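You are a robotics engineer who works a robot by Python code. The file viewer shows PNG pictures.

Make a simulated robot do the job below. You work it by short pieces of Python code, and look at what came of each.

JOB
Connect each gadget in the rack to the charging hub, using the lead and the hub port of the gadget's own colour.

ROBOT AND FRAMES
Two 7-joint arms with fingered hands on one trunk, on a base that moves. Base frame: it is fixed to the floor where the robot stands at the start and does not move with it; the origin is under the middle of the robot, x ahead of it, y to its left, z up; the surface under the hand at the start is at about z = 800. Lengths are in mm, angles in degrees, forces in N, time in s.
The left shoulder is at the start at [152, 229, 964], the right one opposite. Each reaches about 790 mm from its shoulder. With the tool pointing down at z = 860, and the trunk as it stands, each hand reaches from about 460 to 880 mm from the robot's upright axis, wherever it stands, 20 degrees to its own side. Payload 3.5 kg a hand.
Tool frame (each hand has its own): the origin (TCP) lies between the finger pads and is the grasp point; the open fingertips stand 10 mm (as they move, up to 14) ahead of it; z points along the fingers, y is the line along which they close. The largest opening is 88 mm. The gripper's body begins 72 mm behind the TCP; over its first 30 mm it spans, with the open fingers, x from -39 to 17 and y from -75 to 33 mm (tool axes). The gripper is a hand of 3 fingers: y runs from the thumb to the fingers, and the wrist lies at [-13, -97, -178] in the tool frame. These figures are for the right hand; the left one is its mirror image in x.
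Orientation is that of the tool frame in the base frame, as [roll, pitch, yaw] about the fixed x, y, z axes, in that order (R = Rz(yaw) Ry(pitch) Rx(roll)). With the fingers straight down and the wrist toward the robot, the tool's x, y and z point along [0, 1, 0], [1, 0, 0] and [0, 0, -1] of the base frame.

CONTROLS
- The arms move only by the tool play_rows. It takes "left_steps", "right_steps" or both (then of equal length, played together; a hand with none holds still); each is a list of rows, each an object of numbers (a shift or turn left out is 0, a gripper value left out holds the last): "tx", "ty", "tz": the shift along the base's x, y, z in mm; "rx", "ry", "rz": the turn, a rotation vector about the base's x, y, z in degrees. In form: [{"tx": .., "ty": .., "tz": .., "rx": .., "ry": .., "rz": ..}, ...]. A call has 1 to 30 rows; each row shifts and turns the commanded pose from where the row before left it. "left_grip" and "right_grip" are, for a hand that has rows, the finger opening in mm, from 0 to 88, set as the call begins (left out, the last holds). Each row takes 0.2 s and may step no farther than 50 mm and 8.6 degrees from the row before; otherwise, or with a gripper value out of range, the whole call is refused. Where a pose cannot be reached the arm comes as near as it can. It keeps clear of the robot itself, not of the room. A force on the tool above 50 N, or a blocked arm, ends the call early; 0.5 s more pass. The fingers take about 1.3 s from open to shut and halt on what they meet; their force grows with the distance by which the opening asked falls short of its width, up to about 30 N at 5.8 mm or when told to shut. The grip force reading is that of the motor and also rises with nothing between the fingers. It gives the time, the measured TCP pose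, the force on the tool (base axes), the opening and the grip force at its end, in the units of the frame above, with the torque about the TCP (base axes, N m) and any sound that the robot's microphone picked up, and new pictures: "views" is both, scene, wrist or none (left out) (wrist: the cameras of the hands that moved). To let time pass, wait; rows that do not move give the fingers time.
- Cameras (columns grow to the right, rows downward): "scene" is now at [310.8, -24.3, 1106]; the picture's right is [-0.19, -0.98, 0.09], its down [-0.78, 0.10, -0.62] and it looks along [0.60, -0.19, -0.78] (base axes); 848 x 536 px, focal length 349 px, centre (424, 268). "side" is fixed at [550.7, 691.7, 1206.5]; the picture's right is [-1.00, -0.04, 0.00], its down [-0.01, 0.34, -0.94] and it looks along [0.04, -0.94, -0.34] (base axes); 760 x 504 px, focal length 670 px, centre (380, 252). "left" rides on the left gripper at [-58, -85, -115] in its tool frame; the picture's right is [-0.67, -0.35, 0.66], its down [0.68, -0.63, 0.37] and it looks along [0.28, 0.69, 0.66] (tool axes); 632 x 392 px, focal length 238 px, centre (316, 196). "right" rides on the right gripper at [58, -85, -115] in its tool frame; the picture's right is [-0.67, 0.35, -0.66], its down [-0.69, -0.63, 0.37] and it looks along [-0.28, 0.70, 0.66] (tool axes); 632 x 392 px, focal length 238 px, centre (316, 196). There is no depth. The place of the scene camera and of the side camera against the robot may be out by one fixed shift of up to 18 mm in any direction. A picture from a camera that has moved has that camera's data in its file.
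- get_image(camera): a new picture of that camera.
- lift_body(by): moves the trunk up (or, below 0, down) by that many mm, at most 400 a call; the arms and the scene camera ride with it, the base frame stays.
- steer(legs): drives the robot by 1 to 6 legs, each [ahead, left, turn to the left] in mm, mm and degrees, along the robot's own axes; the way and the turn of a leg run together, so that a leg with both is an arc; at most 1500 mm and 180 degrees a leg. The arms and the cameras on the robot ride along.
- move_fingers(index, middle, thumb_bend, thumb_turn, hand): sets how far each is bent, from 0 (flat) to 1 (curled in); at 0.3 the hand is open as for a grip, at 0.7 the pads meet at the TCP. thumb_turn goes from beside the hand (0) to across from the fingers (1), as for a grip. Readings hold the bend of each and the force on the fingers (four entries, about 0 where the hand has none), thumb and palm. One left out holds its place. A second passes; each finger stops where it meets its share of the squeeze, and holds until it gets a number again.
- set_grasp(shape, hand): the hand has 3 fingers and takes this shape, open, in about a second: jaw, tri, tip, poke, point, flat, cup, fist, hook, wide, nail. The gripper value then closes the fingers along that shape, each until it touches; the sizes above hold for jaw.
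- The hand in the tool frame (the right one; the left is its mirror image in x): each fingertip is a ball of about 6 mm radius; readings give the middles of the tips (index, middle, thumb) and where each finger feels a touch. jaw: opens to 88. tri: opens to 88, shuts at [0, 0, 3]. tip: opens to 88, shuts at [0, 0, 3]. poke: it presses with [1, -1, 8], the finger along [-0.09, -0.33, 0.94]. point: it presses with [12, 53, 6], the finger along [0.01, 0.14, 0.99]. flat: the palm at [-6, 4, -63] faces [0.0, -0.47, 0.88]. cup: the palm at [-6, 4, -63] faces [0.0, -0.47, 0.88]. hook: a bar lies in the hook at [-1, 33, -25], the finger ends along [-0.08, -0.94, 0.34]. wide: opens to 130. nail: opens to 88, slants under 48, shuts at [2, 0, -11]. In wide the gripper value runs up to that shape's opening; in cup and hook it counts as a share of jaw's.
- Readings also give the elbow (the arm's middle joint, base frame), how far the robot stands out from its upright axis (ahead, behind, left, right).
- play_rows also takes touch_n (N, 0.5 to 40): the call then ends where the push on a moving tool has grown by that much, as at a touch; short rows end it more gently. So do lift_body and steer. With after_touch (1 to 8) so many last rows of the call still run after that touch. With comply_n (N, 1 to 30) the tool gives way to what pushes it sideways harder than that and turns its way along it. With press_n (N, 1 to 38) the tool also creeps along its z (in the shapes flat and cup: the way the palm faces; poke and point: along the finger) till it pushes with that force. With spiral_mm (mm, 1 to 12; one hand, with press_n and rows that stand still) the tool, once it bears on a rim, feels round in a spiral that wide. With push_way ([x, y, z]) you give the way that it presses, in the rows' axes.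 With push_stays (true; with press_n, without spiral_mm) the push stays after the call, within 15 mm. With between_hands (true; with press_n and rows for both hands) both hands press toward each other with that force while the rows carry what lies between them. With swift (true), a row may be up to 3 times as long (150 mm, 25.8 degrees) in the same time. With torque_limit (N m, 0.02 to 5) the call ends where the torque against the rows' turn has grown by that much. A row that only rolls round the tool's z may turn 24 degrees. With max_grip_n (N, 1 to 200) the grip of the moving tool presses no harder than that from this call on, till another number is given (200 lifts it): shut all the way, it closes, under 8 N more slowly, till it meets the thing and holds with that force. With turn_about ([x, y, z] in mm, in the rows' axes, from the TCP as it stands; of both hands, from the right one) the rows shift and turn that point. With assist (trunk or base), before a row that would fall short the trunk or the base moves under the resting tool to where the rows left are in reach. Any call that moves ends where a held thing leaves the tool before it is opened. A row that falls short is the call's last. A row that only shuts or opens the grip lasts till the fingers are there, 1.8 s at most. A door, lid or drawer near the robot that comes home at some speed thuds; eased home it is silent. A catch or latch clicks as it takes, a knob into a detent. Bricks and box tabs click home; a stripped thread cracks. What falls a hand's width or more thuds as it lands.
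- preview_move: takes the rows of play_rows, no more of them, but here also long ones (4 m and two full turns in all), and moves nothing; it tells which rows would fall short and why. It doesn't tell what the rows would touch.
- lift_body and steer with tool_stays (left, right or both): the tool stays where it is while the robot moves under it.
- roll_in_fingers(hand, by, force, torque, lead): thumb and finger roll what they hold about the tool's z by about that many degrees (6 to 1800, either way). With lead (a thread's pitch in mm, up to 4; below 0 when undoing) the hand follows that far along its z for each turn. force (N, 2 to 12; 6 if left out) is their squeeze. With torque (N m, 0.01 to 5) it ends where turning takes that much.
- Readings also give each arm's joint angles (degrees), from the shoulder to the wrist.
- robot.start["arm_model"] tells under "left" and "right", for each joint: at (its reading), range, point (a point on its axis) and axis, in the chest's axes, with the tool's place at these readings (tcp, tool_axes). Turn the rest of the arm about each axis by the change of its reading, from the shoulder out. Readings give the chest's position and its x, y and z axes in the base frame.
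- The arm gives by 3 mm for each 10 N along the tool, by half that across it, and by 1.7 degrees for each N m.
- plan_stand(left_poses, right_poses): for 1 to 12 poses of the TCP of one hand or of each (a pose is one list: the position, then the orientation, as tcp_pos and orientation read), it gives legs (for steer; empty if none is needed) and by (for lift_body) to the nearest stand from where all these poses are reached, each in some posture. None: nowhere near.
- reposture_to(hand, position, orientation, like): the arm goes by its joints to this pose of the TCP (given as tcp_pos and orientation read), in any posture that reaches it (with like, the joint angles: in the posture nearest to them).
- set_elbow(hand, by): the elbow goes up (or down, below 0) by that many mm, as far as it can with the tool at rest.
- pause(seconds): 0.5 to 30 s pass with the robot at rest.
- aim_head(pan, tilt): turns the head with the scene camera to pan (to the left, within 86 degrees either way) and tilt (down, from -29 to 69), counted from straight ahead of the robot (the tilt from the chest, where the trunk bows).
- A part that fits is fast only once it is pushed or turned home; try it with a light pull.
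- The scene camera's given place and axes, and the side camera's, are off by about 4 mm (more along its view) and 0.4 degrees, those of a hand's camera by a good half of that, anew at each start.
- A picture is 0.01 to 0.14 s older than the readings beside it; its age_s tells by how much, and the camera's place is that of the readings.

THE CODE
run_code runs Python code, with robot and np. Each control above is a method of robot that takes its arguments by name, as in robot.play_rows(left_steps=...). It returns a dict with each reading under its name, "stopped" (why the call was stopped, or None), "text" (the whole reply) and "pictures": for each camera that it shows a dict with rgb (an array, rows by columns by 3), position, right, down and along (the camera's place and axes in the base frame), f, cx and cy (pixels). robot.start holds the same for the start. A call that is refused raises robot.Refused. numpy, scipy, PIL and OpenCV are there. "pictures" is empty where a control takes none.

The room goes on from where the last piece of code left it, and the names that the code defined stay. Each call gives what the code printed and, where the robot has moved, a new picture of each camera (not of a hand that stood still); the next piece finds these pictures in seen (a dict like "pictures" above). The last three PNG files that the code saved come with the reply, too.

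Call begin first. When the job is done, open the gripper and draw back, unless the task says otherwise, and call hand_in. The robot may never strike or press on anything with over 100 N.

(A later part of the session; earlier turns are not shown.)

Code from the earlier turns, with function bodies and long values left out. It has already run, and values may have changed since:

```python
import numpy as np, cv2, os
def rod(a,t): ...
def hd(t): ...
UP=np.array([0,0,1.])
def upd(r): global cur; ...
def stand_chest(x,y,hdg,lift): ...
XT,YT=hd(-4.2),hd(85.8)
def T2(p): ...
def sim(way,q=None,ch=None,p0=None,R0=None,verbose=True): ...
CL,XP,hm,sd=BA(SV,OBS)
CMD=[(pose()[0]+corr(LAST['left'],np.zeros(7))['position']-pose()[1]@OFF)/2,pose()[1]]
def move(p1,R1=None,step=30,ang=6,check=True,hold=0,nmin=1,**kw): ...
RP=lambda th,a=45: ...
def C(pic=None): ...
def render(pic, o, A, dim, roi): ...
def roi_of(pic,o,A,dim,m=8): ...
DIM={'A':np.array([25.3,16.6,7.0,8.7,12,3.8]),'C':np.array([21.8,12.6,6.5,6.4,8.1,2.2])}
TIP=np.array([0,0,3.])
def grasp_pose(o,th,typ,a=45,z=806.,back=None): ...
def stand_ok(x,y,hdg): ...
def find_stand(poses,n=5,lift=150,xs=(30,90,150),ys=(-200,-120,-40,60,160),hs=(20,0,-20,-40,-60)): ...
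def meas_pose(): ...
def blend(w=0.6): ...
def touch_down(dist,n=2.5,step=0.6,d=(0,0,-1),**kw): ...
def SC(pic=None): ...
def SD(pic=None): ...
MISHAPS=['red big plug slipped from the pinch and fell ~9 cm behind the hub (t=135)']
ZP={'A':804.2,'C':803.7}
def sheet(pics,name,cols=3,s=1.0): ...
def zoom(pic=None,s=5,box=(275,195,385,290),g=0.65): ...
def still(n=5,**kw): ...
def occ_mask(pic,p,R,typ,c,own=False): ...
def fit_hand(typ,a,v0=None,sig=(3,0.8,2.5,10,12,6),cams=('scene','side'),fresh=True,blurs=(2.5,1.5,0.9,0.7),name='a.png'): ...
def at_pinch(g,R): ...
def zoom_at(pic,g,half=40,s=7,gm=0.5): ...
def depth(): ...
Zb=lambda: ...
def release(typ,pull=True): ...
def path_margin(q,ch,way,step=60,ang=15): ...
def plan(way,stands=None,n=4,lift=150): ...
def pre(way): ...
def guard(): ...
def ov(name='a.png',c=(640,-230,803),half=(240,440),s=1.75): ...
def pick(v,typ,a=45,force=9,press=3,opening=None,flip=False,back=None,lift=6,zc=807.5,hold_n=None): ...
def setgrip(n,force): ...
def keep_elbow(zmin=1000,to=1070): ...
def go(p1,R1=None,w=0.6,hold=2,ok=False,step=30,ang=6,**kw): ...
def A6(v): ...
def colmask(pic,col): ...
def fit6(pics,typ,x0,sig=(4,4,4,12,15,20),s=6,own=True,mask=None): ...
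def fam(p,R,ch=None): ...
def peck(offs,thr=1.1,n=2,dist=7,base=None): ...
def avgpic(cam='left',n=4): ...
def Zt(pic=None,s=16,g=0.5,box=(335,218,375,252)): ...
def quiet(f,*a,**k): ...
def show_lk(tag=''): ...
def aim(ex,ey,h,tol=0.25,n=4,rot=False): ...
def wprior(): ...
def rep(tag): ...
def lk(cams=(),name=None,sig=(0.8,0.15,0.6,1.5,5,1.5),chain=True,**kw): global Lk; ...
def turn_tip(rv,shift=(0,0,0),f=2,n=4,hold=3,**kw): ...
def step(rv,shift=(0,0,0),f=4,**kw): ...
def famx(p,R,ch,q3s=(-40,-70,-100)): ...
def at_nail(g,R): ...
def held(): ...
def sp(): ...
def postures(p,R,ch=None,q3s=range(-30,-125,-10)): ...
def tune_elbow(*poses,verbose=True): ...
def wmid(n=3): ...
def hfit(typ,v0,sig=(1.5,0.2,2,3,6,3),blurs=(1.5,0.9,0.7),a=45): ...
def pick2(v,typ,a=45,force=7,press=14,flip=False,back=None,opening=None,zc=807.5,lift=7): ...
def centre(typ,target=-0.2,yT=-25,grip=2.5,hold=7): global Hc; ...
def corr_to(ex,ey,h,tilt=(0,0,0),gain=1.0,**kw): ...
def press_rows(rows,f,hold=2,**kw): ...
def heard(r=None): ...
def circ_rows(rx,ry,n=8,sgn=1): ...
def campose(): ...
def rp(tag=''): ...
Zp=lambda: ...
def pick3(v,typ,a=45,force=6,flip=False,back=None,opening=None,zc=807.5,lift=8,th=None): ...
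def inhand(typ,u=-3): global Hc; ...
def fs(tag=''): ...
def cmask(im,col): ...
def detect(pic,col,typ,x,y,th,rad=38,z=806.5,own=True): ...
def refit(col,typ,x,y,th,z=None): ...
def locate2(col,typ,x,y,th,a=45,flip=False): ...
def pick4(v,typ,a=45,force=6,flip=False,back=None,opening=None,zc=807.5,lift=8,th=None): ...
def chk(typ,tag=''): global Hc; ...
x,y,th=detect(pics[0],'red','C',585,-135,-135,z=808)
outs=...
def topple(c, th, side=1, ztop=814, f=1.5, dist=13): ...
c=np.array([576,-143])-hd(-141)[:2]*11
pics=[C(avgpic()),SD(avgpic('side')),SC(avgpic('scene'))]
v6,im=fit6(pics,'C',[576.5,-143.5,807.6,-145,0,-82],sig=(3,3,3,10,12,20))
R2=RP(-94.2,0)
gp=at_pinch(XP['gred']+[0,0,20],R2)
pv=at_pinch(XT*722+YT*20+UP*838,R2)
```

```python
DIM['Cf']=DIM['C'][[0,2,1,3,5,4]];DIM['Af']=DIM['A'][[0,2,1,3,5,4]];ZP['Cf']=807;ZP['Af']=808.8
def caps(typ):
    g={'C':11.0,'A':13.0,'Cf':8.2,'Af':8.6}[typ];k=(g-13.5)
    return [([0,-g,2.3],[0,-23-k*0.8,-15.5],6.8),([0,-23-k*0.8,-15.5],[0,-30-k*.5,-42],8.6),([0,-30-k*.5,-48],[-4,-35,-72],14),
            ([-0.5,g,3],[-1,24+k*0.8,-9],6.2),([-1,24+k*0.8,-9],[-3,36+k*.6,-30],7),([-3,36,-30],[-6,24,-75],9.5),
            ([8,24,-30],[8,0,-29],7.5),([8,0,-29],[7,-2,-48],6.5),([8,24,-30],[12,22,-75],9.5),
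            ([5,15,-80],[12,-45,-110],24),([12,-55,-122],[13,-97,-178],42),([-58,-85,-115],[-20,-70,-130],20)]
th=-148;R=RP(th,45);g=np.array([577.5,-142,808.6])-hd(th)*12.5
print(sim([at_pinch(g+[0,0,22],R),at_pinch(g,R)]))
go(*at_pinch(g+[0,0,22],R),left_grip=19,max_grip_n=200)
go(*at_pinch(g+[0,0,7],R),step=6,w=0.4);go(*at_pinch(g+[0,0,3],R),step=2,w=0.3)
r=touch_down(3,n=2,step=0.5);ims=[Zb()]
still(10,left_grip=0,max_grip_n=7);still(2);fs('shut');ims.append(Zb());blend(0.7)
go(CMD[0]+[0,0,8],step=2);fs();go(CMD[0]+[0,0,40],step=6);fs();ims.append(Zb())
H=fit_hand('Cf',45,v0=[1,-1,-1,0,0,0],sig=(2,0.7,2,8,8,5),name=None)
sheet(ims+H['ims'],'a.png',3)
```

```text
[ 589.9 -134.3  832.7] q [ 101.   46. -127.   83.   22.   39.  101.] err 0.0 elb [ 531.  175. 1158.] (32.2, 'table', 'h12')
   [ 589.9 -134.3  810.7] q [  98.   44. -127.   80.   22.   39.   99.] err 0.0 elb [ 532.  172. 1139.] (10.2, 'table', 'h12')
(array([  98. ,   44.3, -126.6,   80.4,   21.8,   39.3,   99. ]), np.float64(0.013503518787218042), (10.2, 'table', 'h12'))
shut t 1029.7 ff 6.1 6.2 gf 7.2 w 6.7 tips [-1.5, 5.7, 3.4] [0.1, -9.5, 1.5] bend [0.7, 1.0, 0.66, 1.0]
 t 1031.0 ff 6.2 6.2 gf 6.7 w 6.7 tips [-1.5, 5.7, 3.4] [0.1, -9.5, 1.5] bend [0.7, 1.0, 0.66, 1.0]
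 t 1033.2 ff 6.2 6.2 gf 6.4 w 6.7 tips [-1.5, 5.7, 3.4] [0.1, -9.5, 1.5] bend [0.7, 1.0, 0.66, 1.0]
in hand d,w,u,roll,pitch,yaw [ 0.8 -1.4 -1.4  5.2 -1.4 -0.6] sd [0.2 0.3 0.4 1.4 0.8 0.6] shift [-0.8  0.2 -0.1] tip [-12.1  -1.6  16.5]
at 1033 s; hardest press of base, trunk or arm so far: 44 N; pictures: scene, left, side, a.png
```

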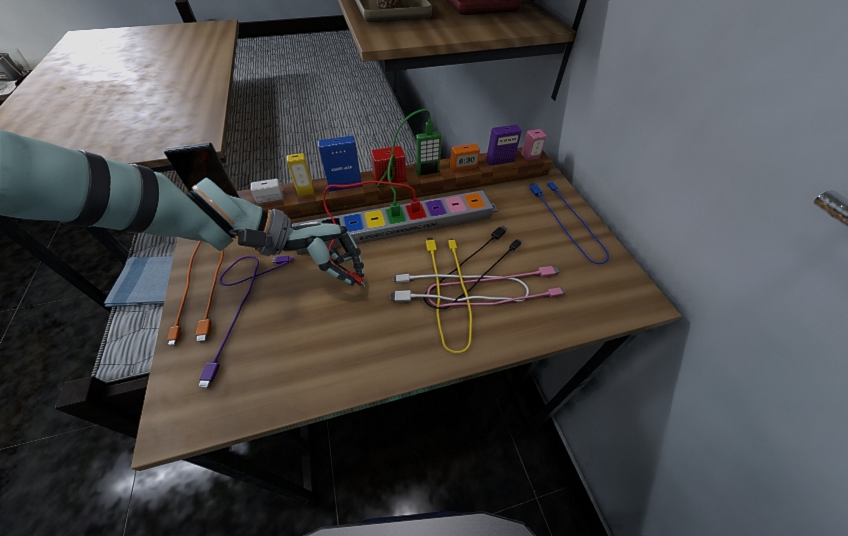

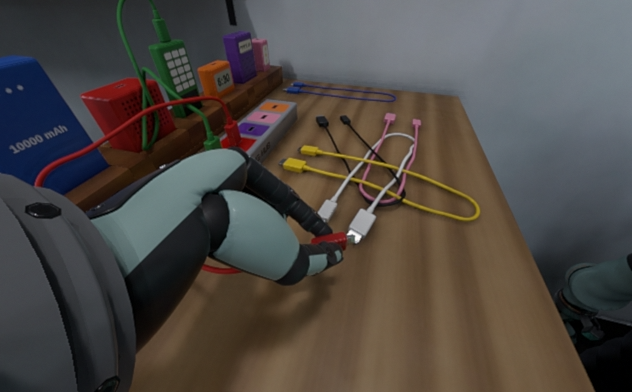

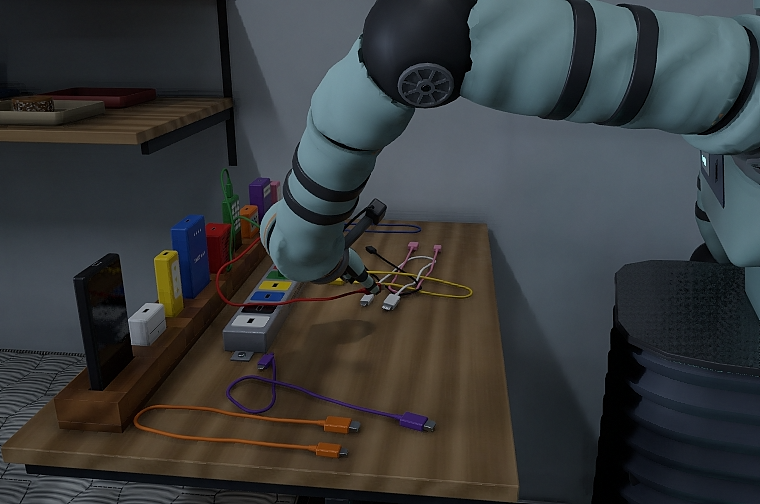

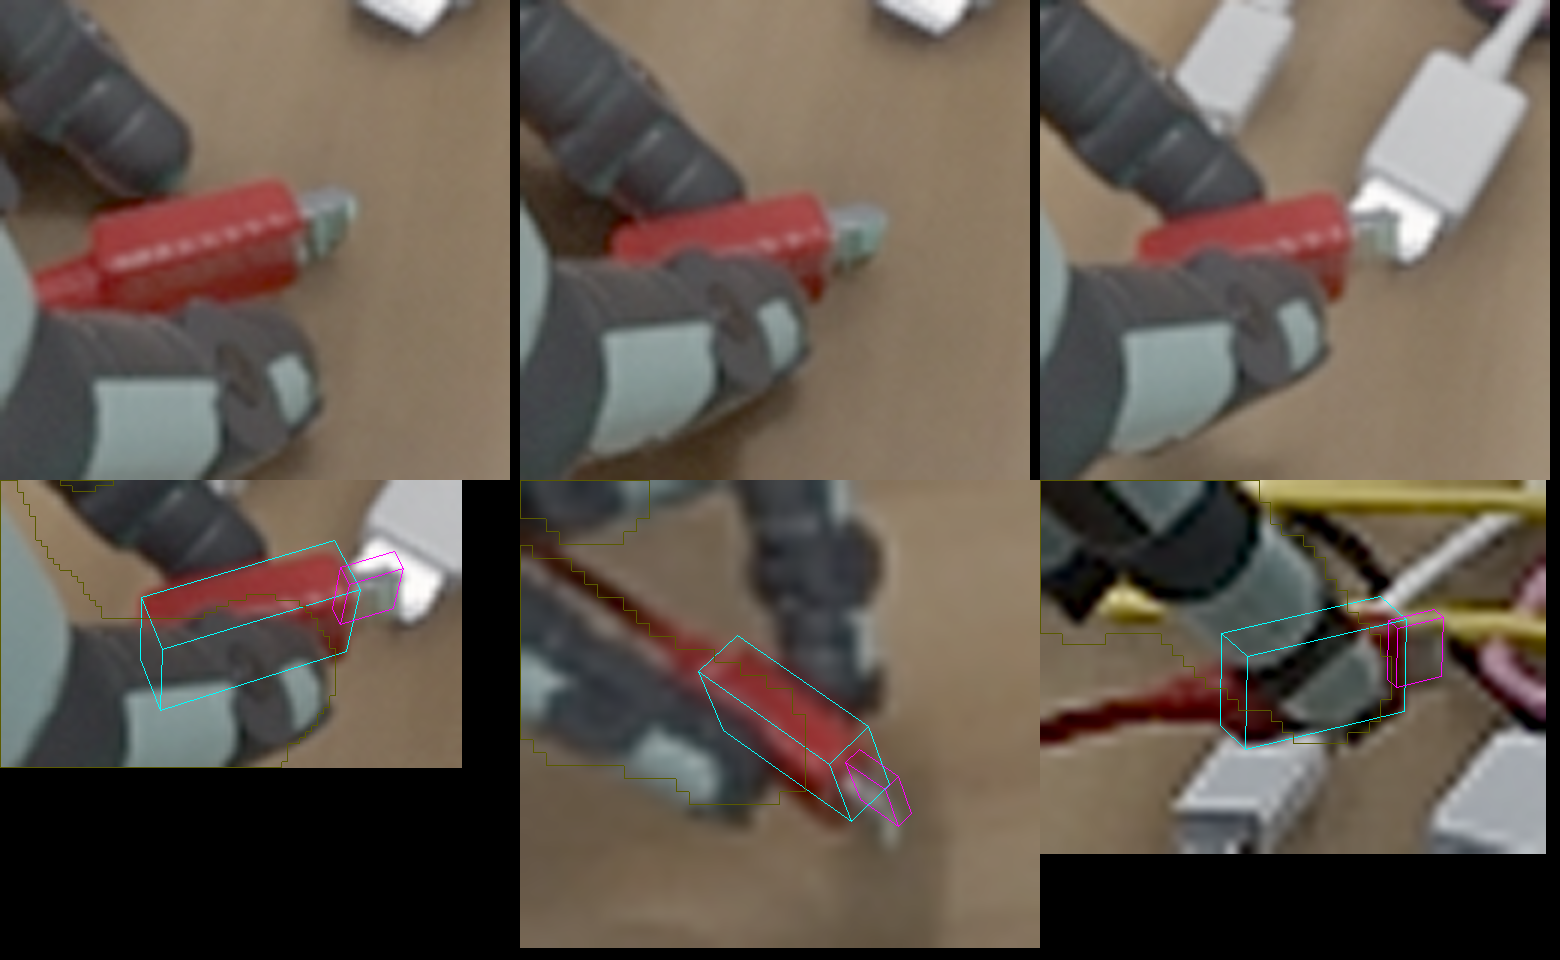

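```python
TP=lambda x,y,z: XT*x+YT*y+UP*z
go(*at_pinch([620,-70,900],RP(-135,15)),step=12,ang=5);sp()
go(*at_pinch(TP(700,45,890),R2),step=12,ang=5);sp()
tune_elbow(at_pinch(TP(735,20,838),R2))
go(*at_pinch(TP(735,38,860),R2),step=8);go(*at_pinch(TP(735,32,837),R2),step=5);sp();fs()
Zv=lambda: zoom(None,6,(295,195,380,280),0.55)
ims=[Zv()]
r=touch_down(16,n=3.5,step=1.0,d=-YT);print(r['stopped'],T2(meas_pose()[0]+R2@TIP).round(1));ims.append(Zv());fs()
if not r['stopped']:
    r=touch_down(9,n=4,step=0.7,d=-YT);print(r['stopped'],T2(meas_pose()[0]+R2@TIP).round(1));ims.append(Zv());fs()
sheet(ims+[zoom_at(SC(avgpic('scene')),TP(735,10,830),35,7,0.6),zoom_at(SD(avgpic('side')),TP(735,10,830),35,7,0.6)],'a.png',3)
```

```text
t 1035.2 p [620. -69. 903.] F [0.23, 0.66, -0.14] w 6.7 ff 6.2 q [ 129   57 -142  110   29   -1  113] elb 1287
t 1038.4 p [700.  -7. 892.] F [0.36, -0.02, 0.05] w 6.7 ff 6.0 q [ 127   52 -140  106   70  -42  121] elb 1279
elbow: q3 -80 score 60 dz -146 [ 84  65 -79 107  74 -82 106] 1132
t 1043.5 p [735. -21. 840.] F [0.61, -0.05, -0.34] w 5.7 ff 5.8 q [ 80  56 -80  94  67 -75 101] elb 1094
 t 1043.5 ff 5.8 5.9 gf 7.2 w 5.7 tips [-2.1, 5.6, 3.0] [0.6, -10.3, 1.3] bend [0.7, 1.0, 0.67, 1.0]
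None [733.9  16.4 837.4]
 t 1047.7 ff 5.8 5.7 gf 7.0 w 5.7 tips [-2.1, 5.6, 3.0] [-0.2, -8.4, 1.4] bend [0.7, 1.0, 0.67, 1.0]
None [733.7   6.8 838.1]
 t 1050.6 ff 4.2 4.7 gf 7.1 w 2.5 tips [-0.9, 2.7, 1.9] [1.2, -6.4, 1.9] bend [0.71, 1.0, 0.68, 1.0]
at 1051 s; hardest press of base, trunk or arm so far: 44 N; pictures: scene, left, side, a.png
```

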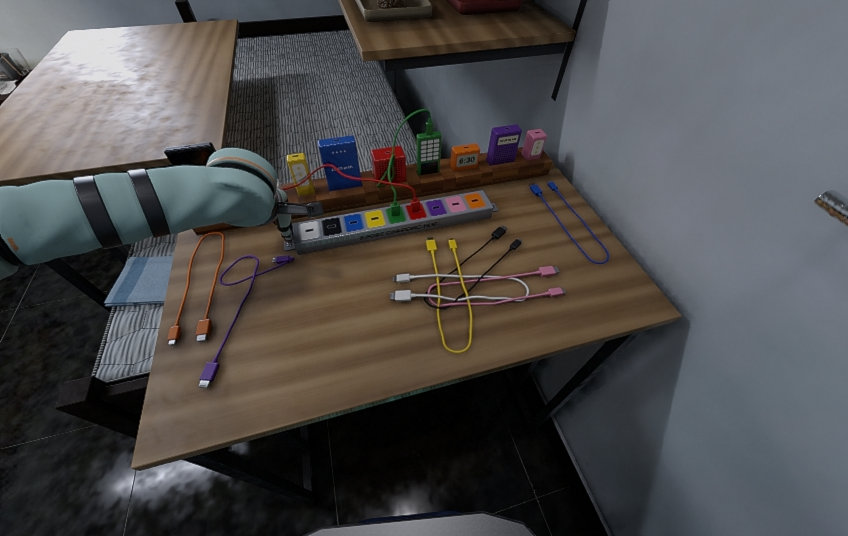

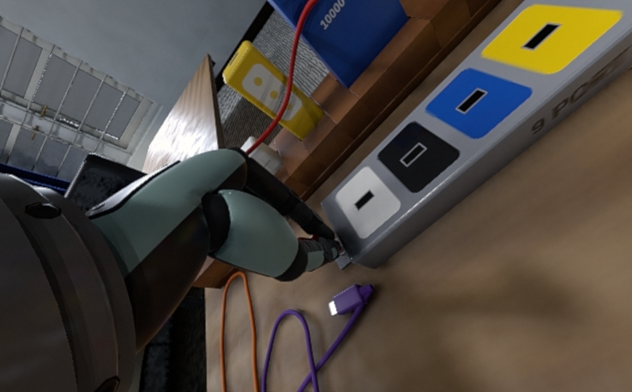

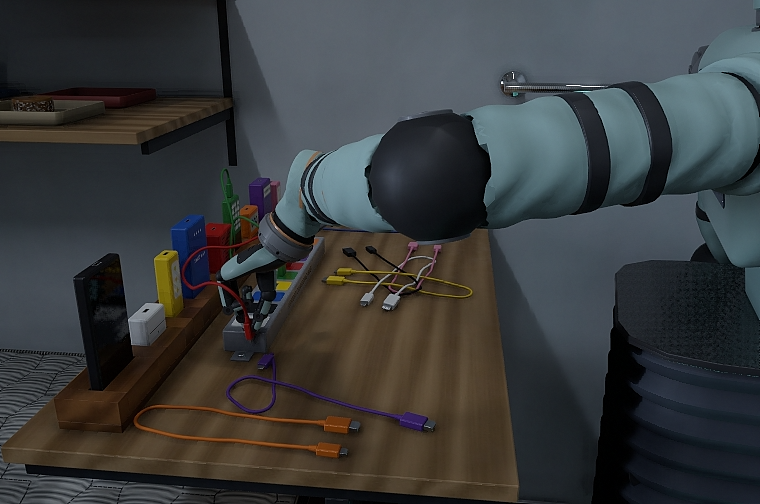

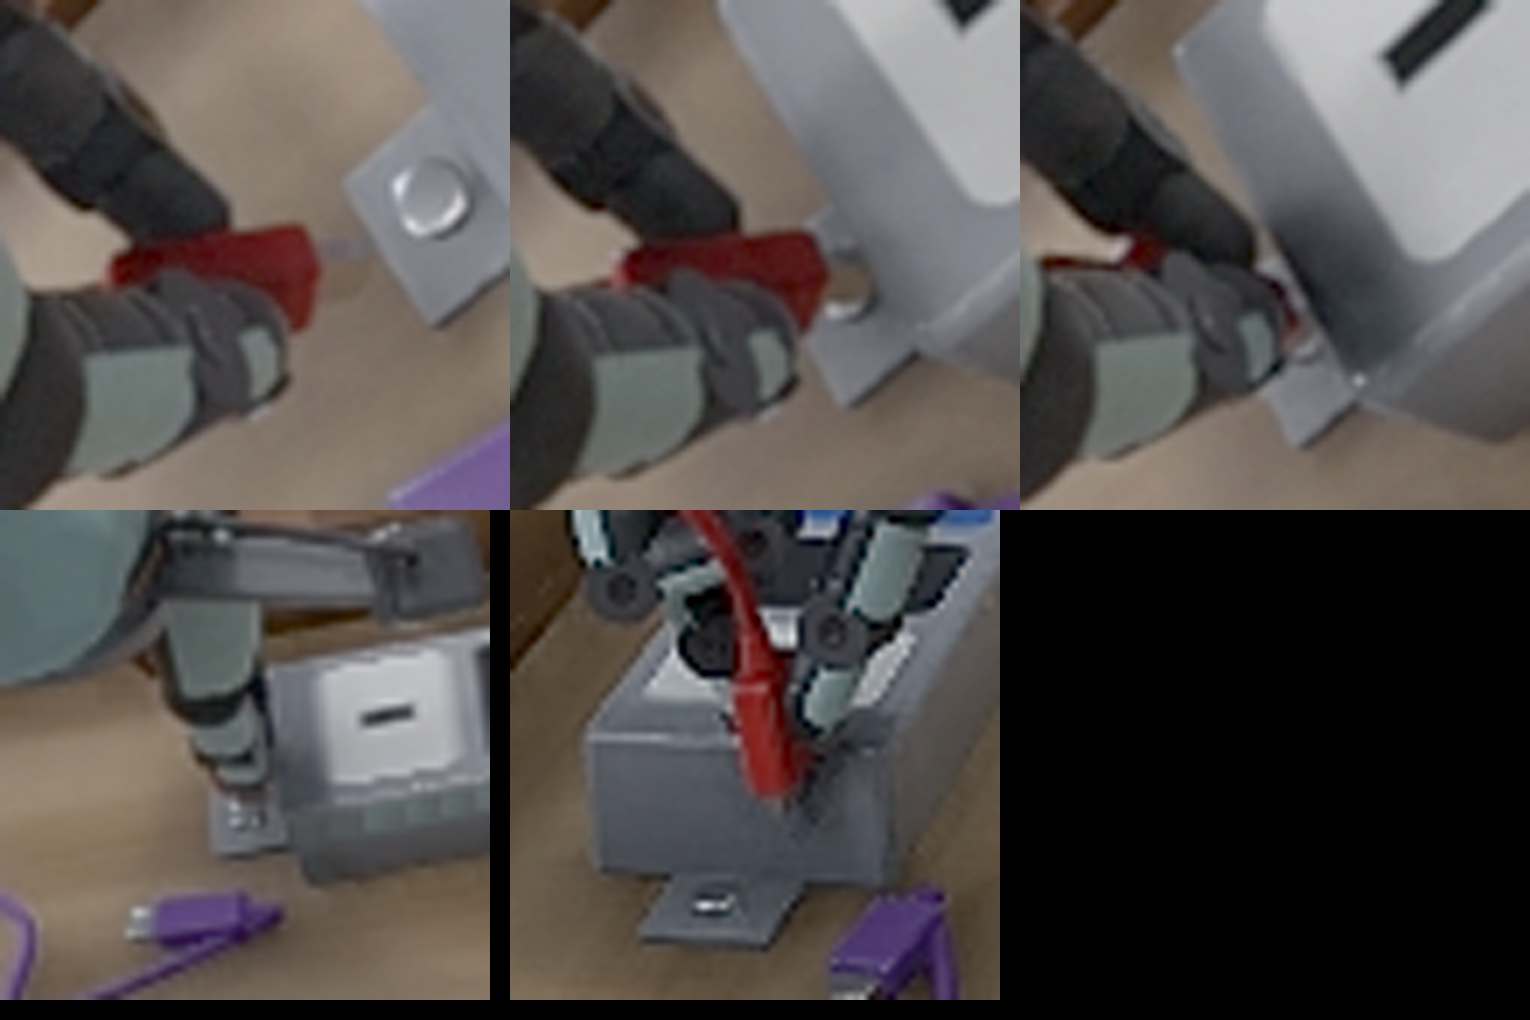

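```python
move(*at_pinch(TP(725,14,846),R2),step=10,views='wrist');fs()
r=move(*at_pinch(TP(670,-30,842),R2),step=15,views='wrist');fs()
r=move(*at_pinch(TP(630,-85,826),RP(-100,15)),step=15,views='wrist',hold=2);fs()
sheet([Zv(),zoom_at(SC(avgpic('scene')),TP(630,-85,815),35,7,0.6),zoom_at(SD(avgpic('side')),TP(630,-85,815),35,7,0.6)],'a.png',3)
```

```text
t 1051.4 ff 5.0 5.3 gf 6.9 w 0.0 tips [-1.1, 2.2, 2.5] [1.2, -6.4, 1.9] bend [0.71, 1.0, 0.68, 1.0]
 t 1052.9 ff 5.0 5.2 gf 7.1 w 0.0 tips [-1.1, 2.2, 2.5] [1.2, -6.4, 1.9] bend [0.71, 1.0, 0.68, 1.0]
 t 1054.6 ff 5.0 5.2 gf 6.6 w 0.0 tips [-1.1, 2.2, 2.5] [1.2, -6.4, 1.9] bend [0.71, 1.0, 0.68, 1.0]
at 1055 s; hardest press of base, trunk or arm so far: 44 N; pictures: scene, left, side, a.png
```

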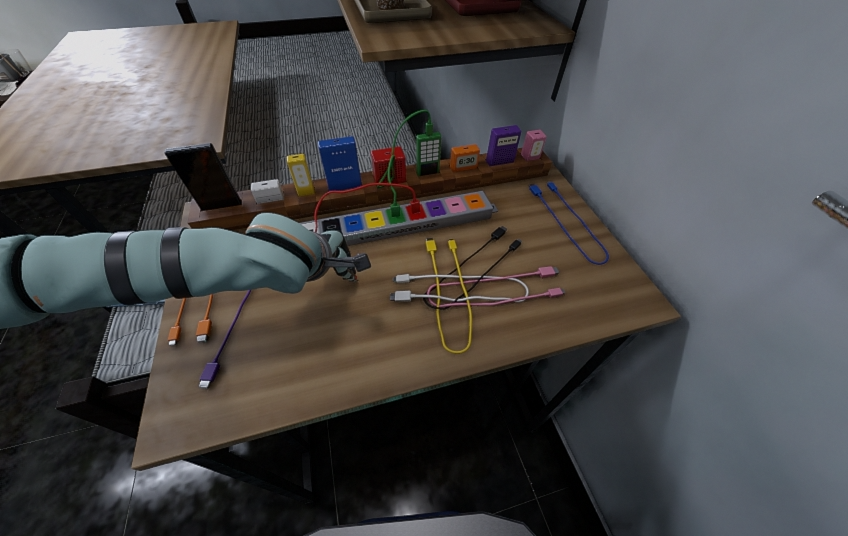

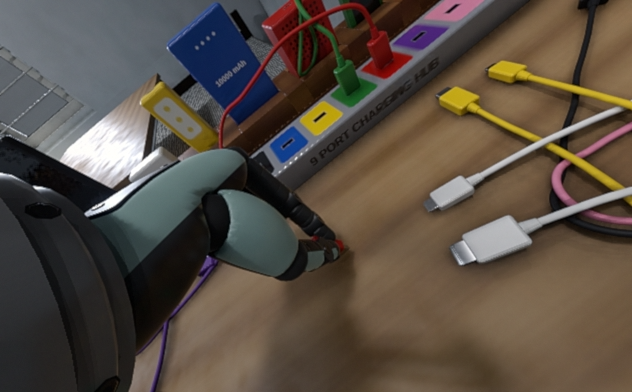

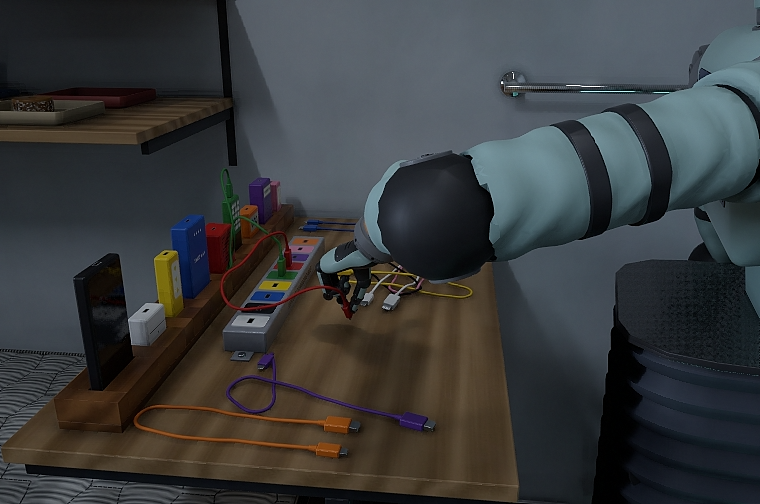

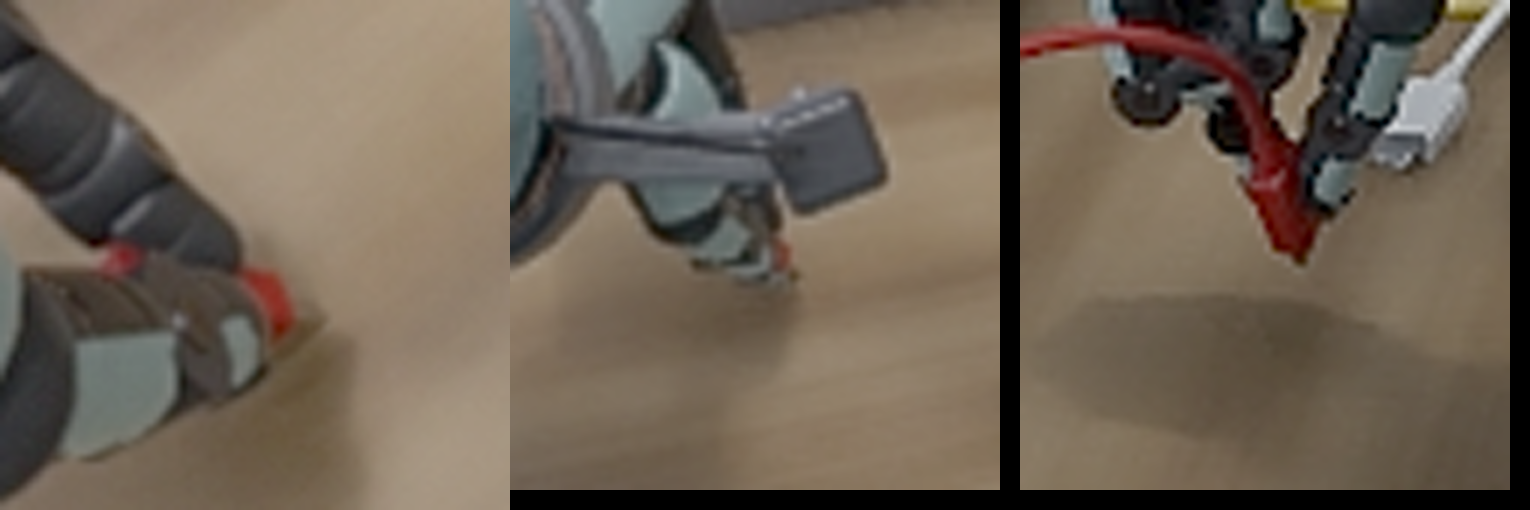

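```python
go(*at_pinch(TP(600,-100,824),RP(-95,42)),step=8,ang=6,ok=True)
touch_down(16,n=1.5,step=1);print((meas_pose()[0]+CMD[1]@TIP).round(1));still(6,left_grip=26,max_grip_n=200)
go(CMD[0]+[0,0,30],step=8);go(CMD[0]+[5,40,25],step=12)
def refit2(col,typ,x,y,th,rolls=(0,-45,45,90)):
    pics=[C(avgpic(n=2)),SD(avgpic('side',2)),SC(avgpic('scene',2))]
    x,y,th=detect(pics[0],col,typ,x-hd(th)[0]*11,y-hd(th)[1]*11,th);out=[]
    for r_ in rolls:
        z=800.5+(abs(np.sin(np.radians(r_)))*DIM[typ][1]+abs(np.cos(np.radians(r_)))*DIM[typ][2])/2
        v,im=quiet(fit6,pics,typ,[x,y,z,th,0,r_],sig=(3,3,3,10,12,20));sc=0
        for i,q in enumerate(pics):
            roi=roi_of(q,v[:3],A6(v),DIM[typ],5);cov=render(q,v[:3],A6(v),DIM[typ],roi);b=cov[...,:3].sum(2)+cov[...,6]
            m=cmask(q['rgb'],col)[roi[1]:roi[3],roi[0]:roi[2]];ok=occ_mask(q,*CMD,typ,v[:3],i==0)[roi[1]:roi[3],roi[0]:roi[2]]
            sc+=(np.minimum(b,m)*ok).sum()/max((np.maximum(b,m)*ok).sum(),1)*(2 if i==0 else 1)/4
        out.append((sc,v,im));print('  roll0',r_,'iou %.3f'%sc,v.round(1))
    out.sort(key=lambda t:-t[0]);return out[0][1],out[0][2]
v6,im=refit2('red','C',590,-145,-110)
sheet(im,'a.png',3)
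```

```text
[ 589.8 -144.6  815.5]
detect 0.85 [ 586.  -154.9] -115
  roll0 0 iou 0.724 [ 587.7 -155.7  804.6 -120.9  -14.2  -29.8]
  roll0 -45 iou 0.738 [ 587.4 -155.   806.4 -118.3  -12.2  -31.4]
  roll0 45 iou 0.672 [ 586.8 -155.2  804.4 -107.    -6.    42.5]
  roll0 90 iou 0.771 [ 586.7 -154.   806.5 -112.2    2.5   95.7]
at 1064 s; hardest press of base, trunk or arm so far: 44 N; pictures: scene, left, side, a.png
```

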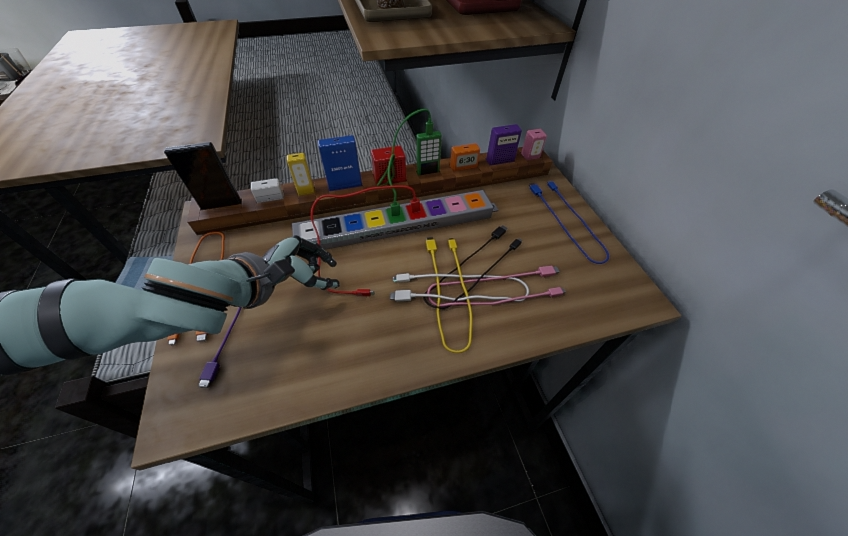

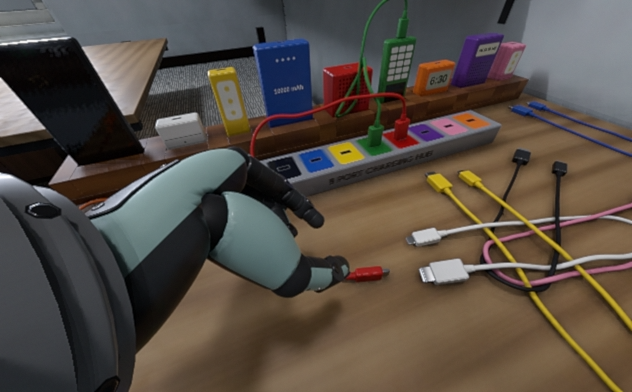

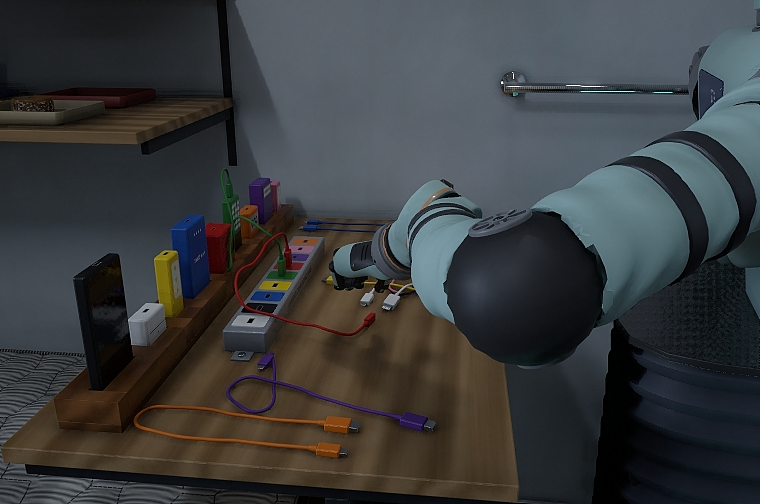

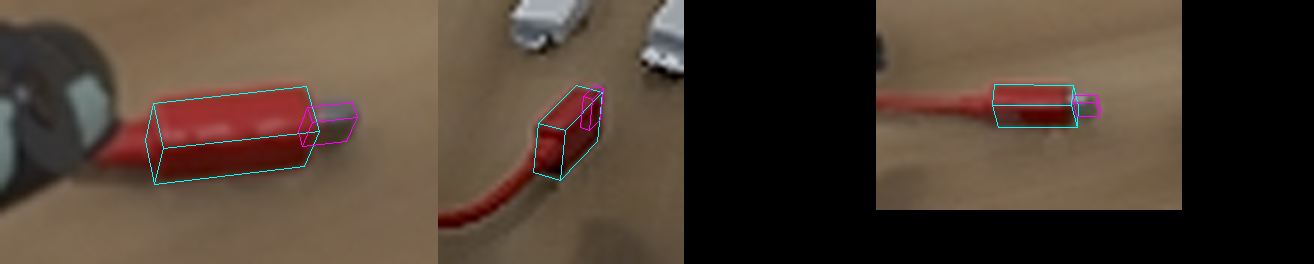

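```python
def rollflat(v,typ,roll=-50,a=10):
    th=v[3];g=np.array([v[0],v[1],808.8])-hd(th)*11;R=RP(th,a);Rr=rod(hd(th),np.radians(roll))@R
    way=[at_pinch(g+[0,0,25],R),at_pinch(g,R),at_pinch(g+[0,0,12],Rr)];print(sim(way,verbose=False)[1:])
    go(*way[0],left_grip=19,max_grip_n=200,step=15);go(*at_pinch(g+[0,0,4],R),step=5,w=0.3);touch_down(4,n=2,step=0.5)
    still(10,left_grip=0,max_grip_n=6);fs('shut');blend(0.7)
    go(CMD[0]+[0,0,14],step=4);go(*at_pinch(g+[0,0,14],Rr),ang=4);fs()
    touch_down(16,n=1.5,step=0.8);print('down',(meas_pose()[0]+Rr@TIP).round(1));im=[Zv()]
    still(6,left_grip=16,max_grip_n=200);im.append(Zv());blend(0.7)
    go(CMD[0]-Rr[:,2]*22+[0,0,3],step=4);go(CMD[0]+[0,0,30],step=10);return im
ims=rollflat(v6,'C')
R=RP(-110,45);go(*at_pinch([600,-100,857],R),left_grip=23,step=15,ang=5)
v6,im=refit2('red','C',586,-154,-112)
sheet(ims+im,'a.png',3)
```

```text
(np.float64(0.06429799041870861), (-0.2, 'table', 'h12'))
shut t 1072.5 ff 5.0 5.0 gf 5.8 w 5.2 tips [-1.0, 5.6, 3.3] [0.0, -10.4, 1.1] bend [0.69, 1.0, 0.66, 1.0]
 t 1077.7 ff 5.0 4.8 gf 5.8 w 5.2 tips [-1.0, 5.6, 3.3] [0.0, -10.4, 1.1] bend [0.69, 1.0, 0.66, 1.0]
down [ 589.4 -146.   811.2]
detect 0.82 [ 582.3 -155.4] -117
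  roll0 0 iou 0.721 [ 581.8 -154.   805.2 -119.5   -6.4    3.5]
  roll0 -45 iou 0.699 [ 583.  -153.4  808.1 -119.9   -9.1  -32.2]
  roll0 45 iou 0.773 [ 581.8 -153.3  805.8 -119.4    1.6   42.7]
  roll0 90 iou 0.780 [ 581.7 -152.8  806.8 -116.1   -1.9   73.7]
at 1093 s; hardest press of base, trunk or arm so far: 44 N; pictures: scene, left, side, a.png
```

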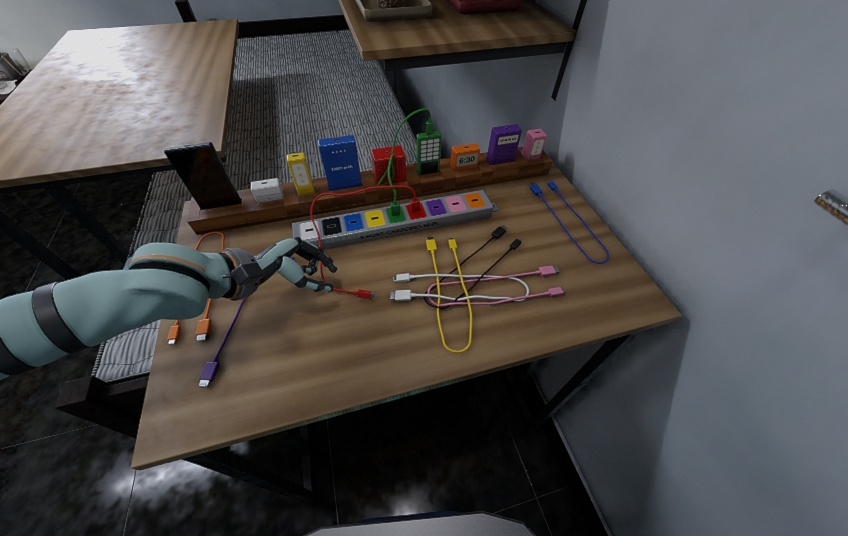

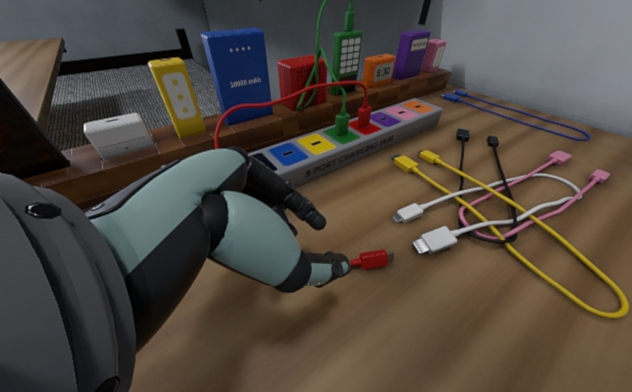

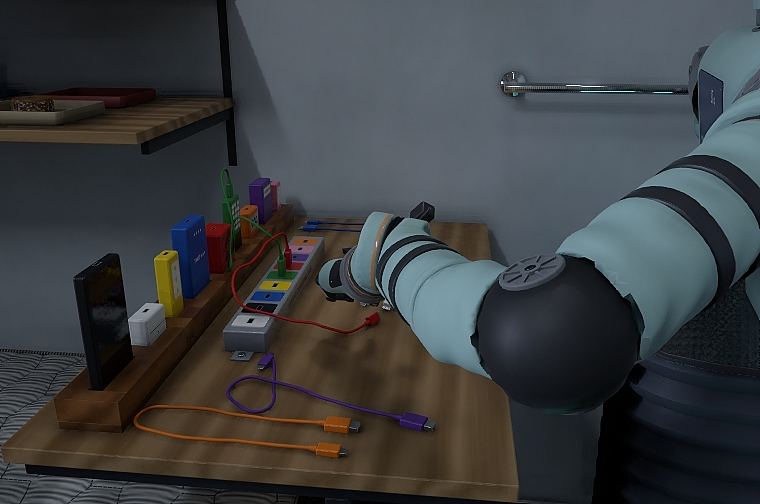

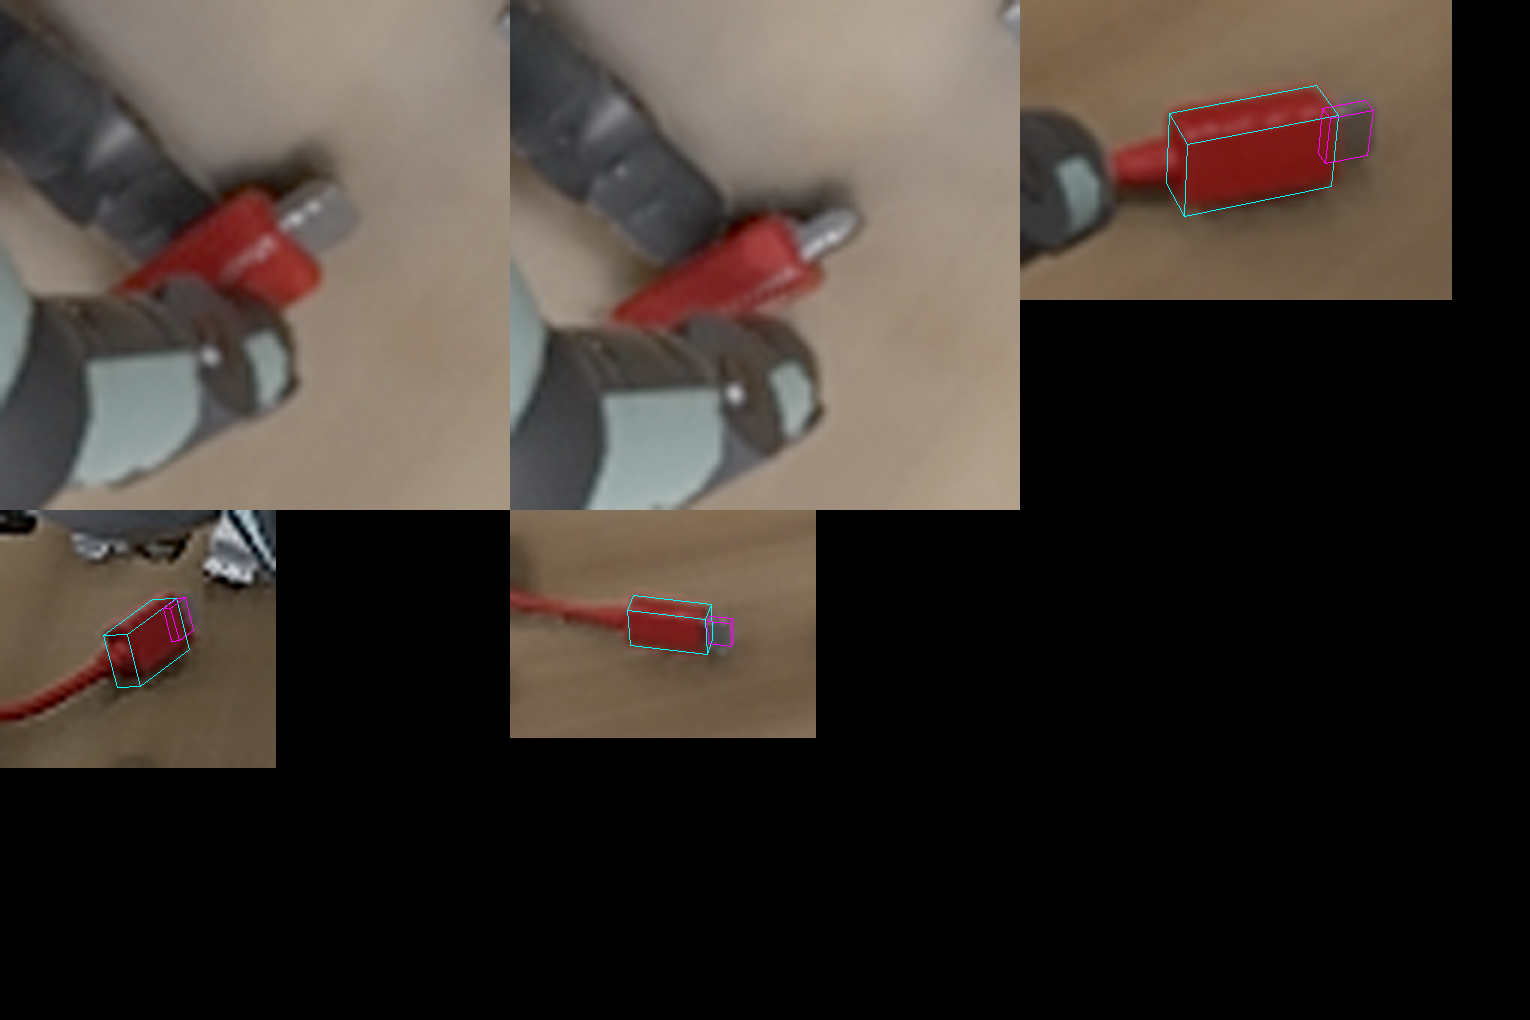

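```python
th=-117;c=np.array([581.7,-152.9,0])-hd(th)*11;l=hd(th+90)
R=RP(th-90,0)
go(*at_pinch(c+l*1.0+[0,0,860],R),step=15,left_grip=4,max_grip_n=200);still(4);fs()
go(*at_pinch(c+l*1.0+[0,0,826],R),step=6);ims=[]
sv=lambda: zoom_at(SD(avgpic('side',2)),c+[0,0,810],22,10,0.6)
for dl,z in [(1,821),(3,818.5),(5,816),(6,813.5),(6,812)]:
    r=go(*at_pinch(c+l*dl+[0,0,z],R),step=1,w=0.2,touch_n=3,ok=True);ims.append(sv());print(z,(meas_pose()[0]+R@TIP)[2].round(1),cur['left_ft_force'],cur['left_fingertips'][0],r['stopped'] and 'stop')
    if r['stopped']: break
still(8);go(CMD[0]+[0,0,10],step=1.5);ims.append(sv());go(CMD[0]+[0,0,35],step=10)
sheet(ims,'a.png',3)
```

```text
t 1098.7 ff 0.0 0.0 gf 0.0 w 3.0 tips [-0.3, 8.5, 4.4] [-0.1, -8.6, 1.8] bend [0.67, 0.93, 0.68, 1.0]
821 822.5 [0.4, 0.6, 0.8] [-1.0, 8.1, 3.0] None
STOPPED stopped in row 3 (left hand): the force on the tool changed by as much as was asked; the commanded pose now lies on the row's line, as far along as the tool got
818.5 823.0 [-0.2, 0.4, 1.7] [-1.4, 6.2, 3.6] stop
at 1109 s; hardest press of base, trunk or arm so far: 44 N; pictures: scene, left, side, a.png
```

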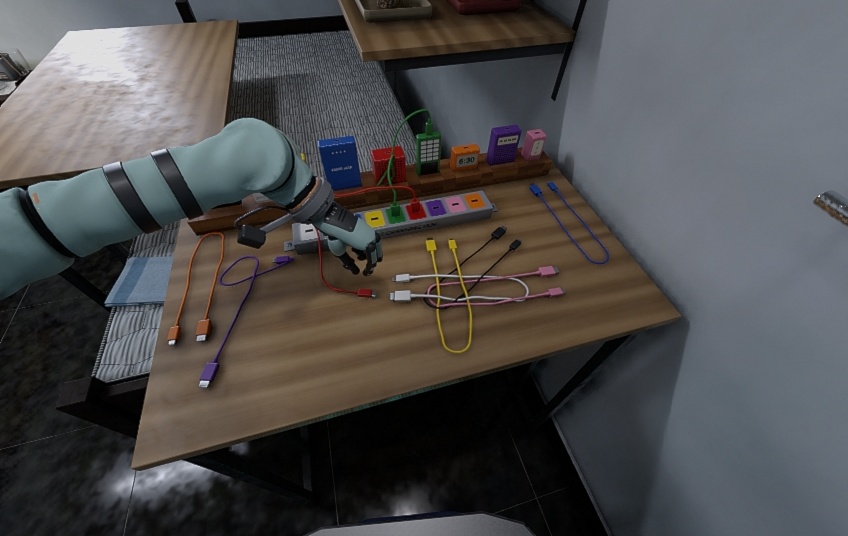

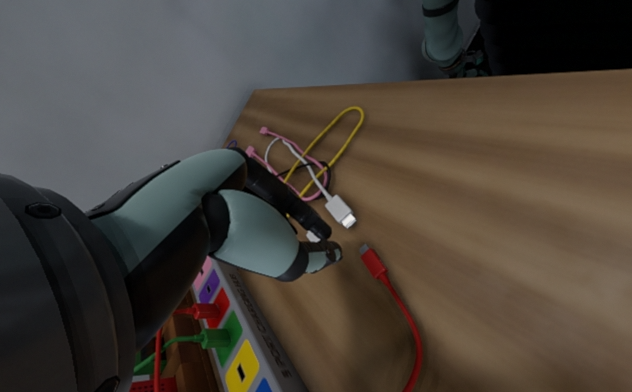

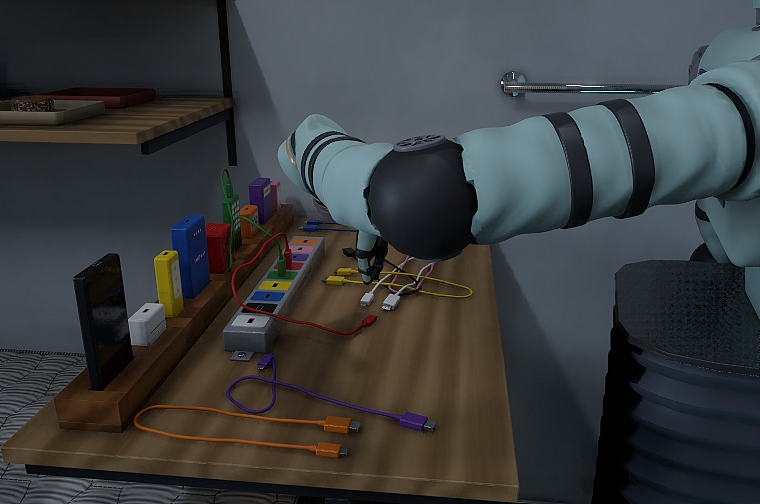

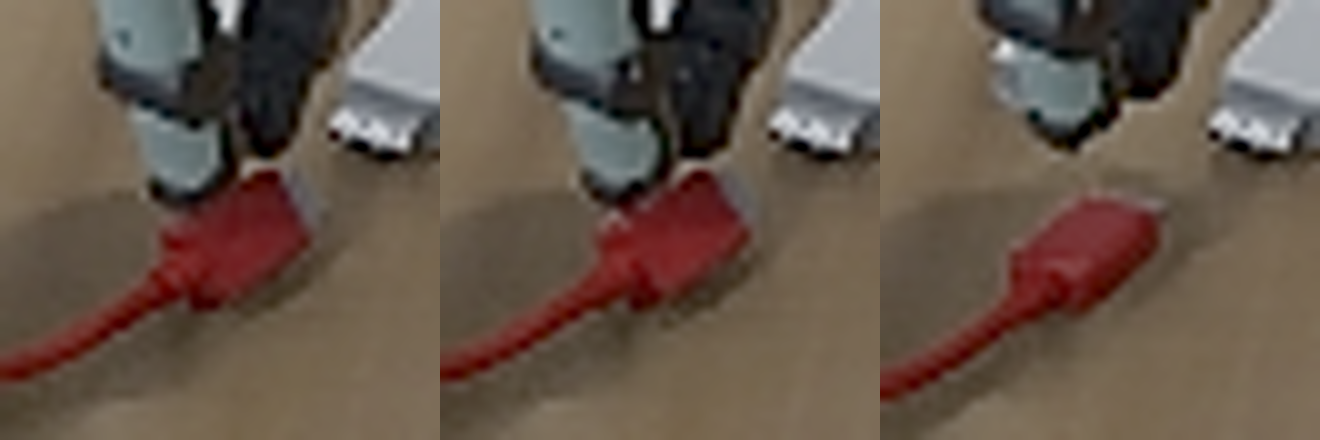

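```python
go(*at_pinch([600,-110,880],RP(-150,10)),left_grip=23,step=15,ang=6)
go(*at_pinch([603,-103,857],RP(-115,45)),step=15,ang=6);tune_elbow(grasp_pose([586,-152],-117,'C'))
v6,im=refit2('red','C',584,-154,-117,rolls=(0,25))
sheet(im,'a.png',3)
```

```text
elbow: q3 -80 score 26 dz 40 [ 68  68 -78 111  56 -19  90] 1081
detect 0.92 [ 585.5 -156.4] -112
  roll0 0 iou 0.759 [ 585.3 -156.3  804.2 -114.4   -2.5   -4.3]
  roll0 25 iou 0.782 [ 585.9 -156.   805.1 -111.2   -0.9   19.2]
at 1115 s; hardest press of base, trunk or arm so far: 44 N; pictures: scene, left, side, a.png
```

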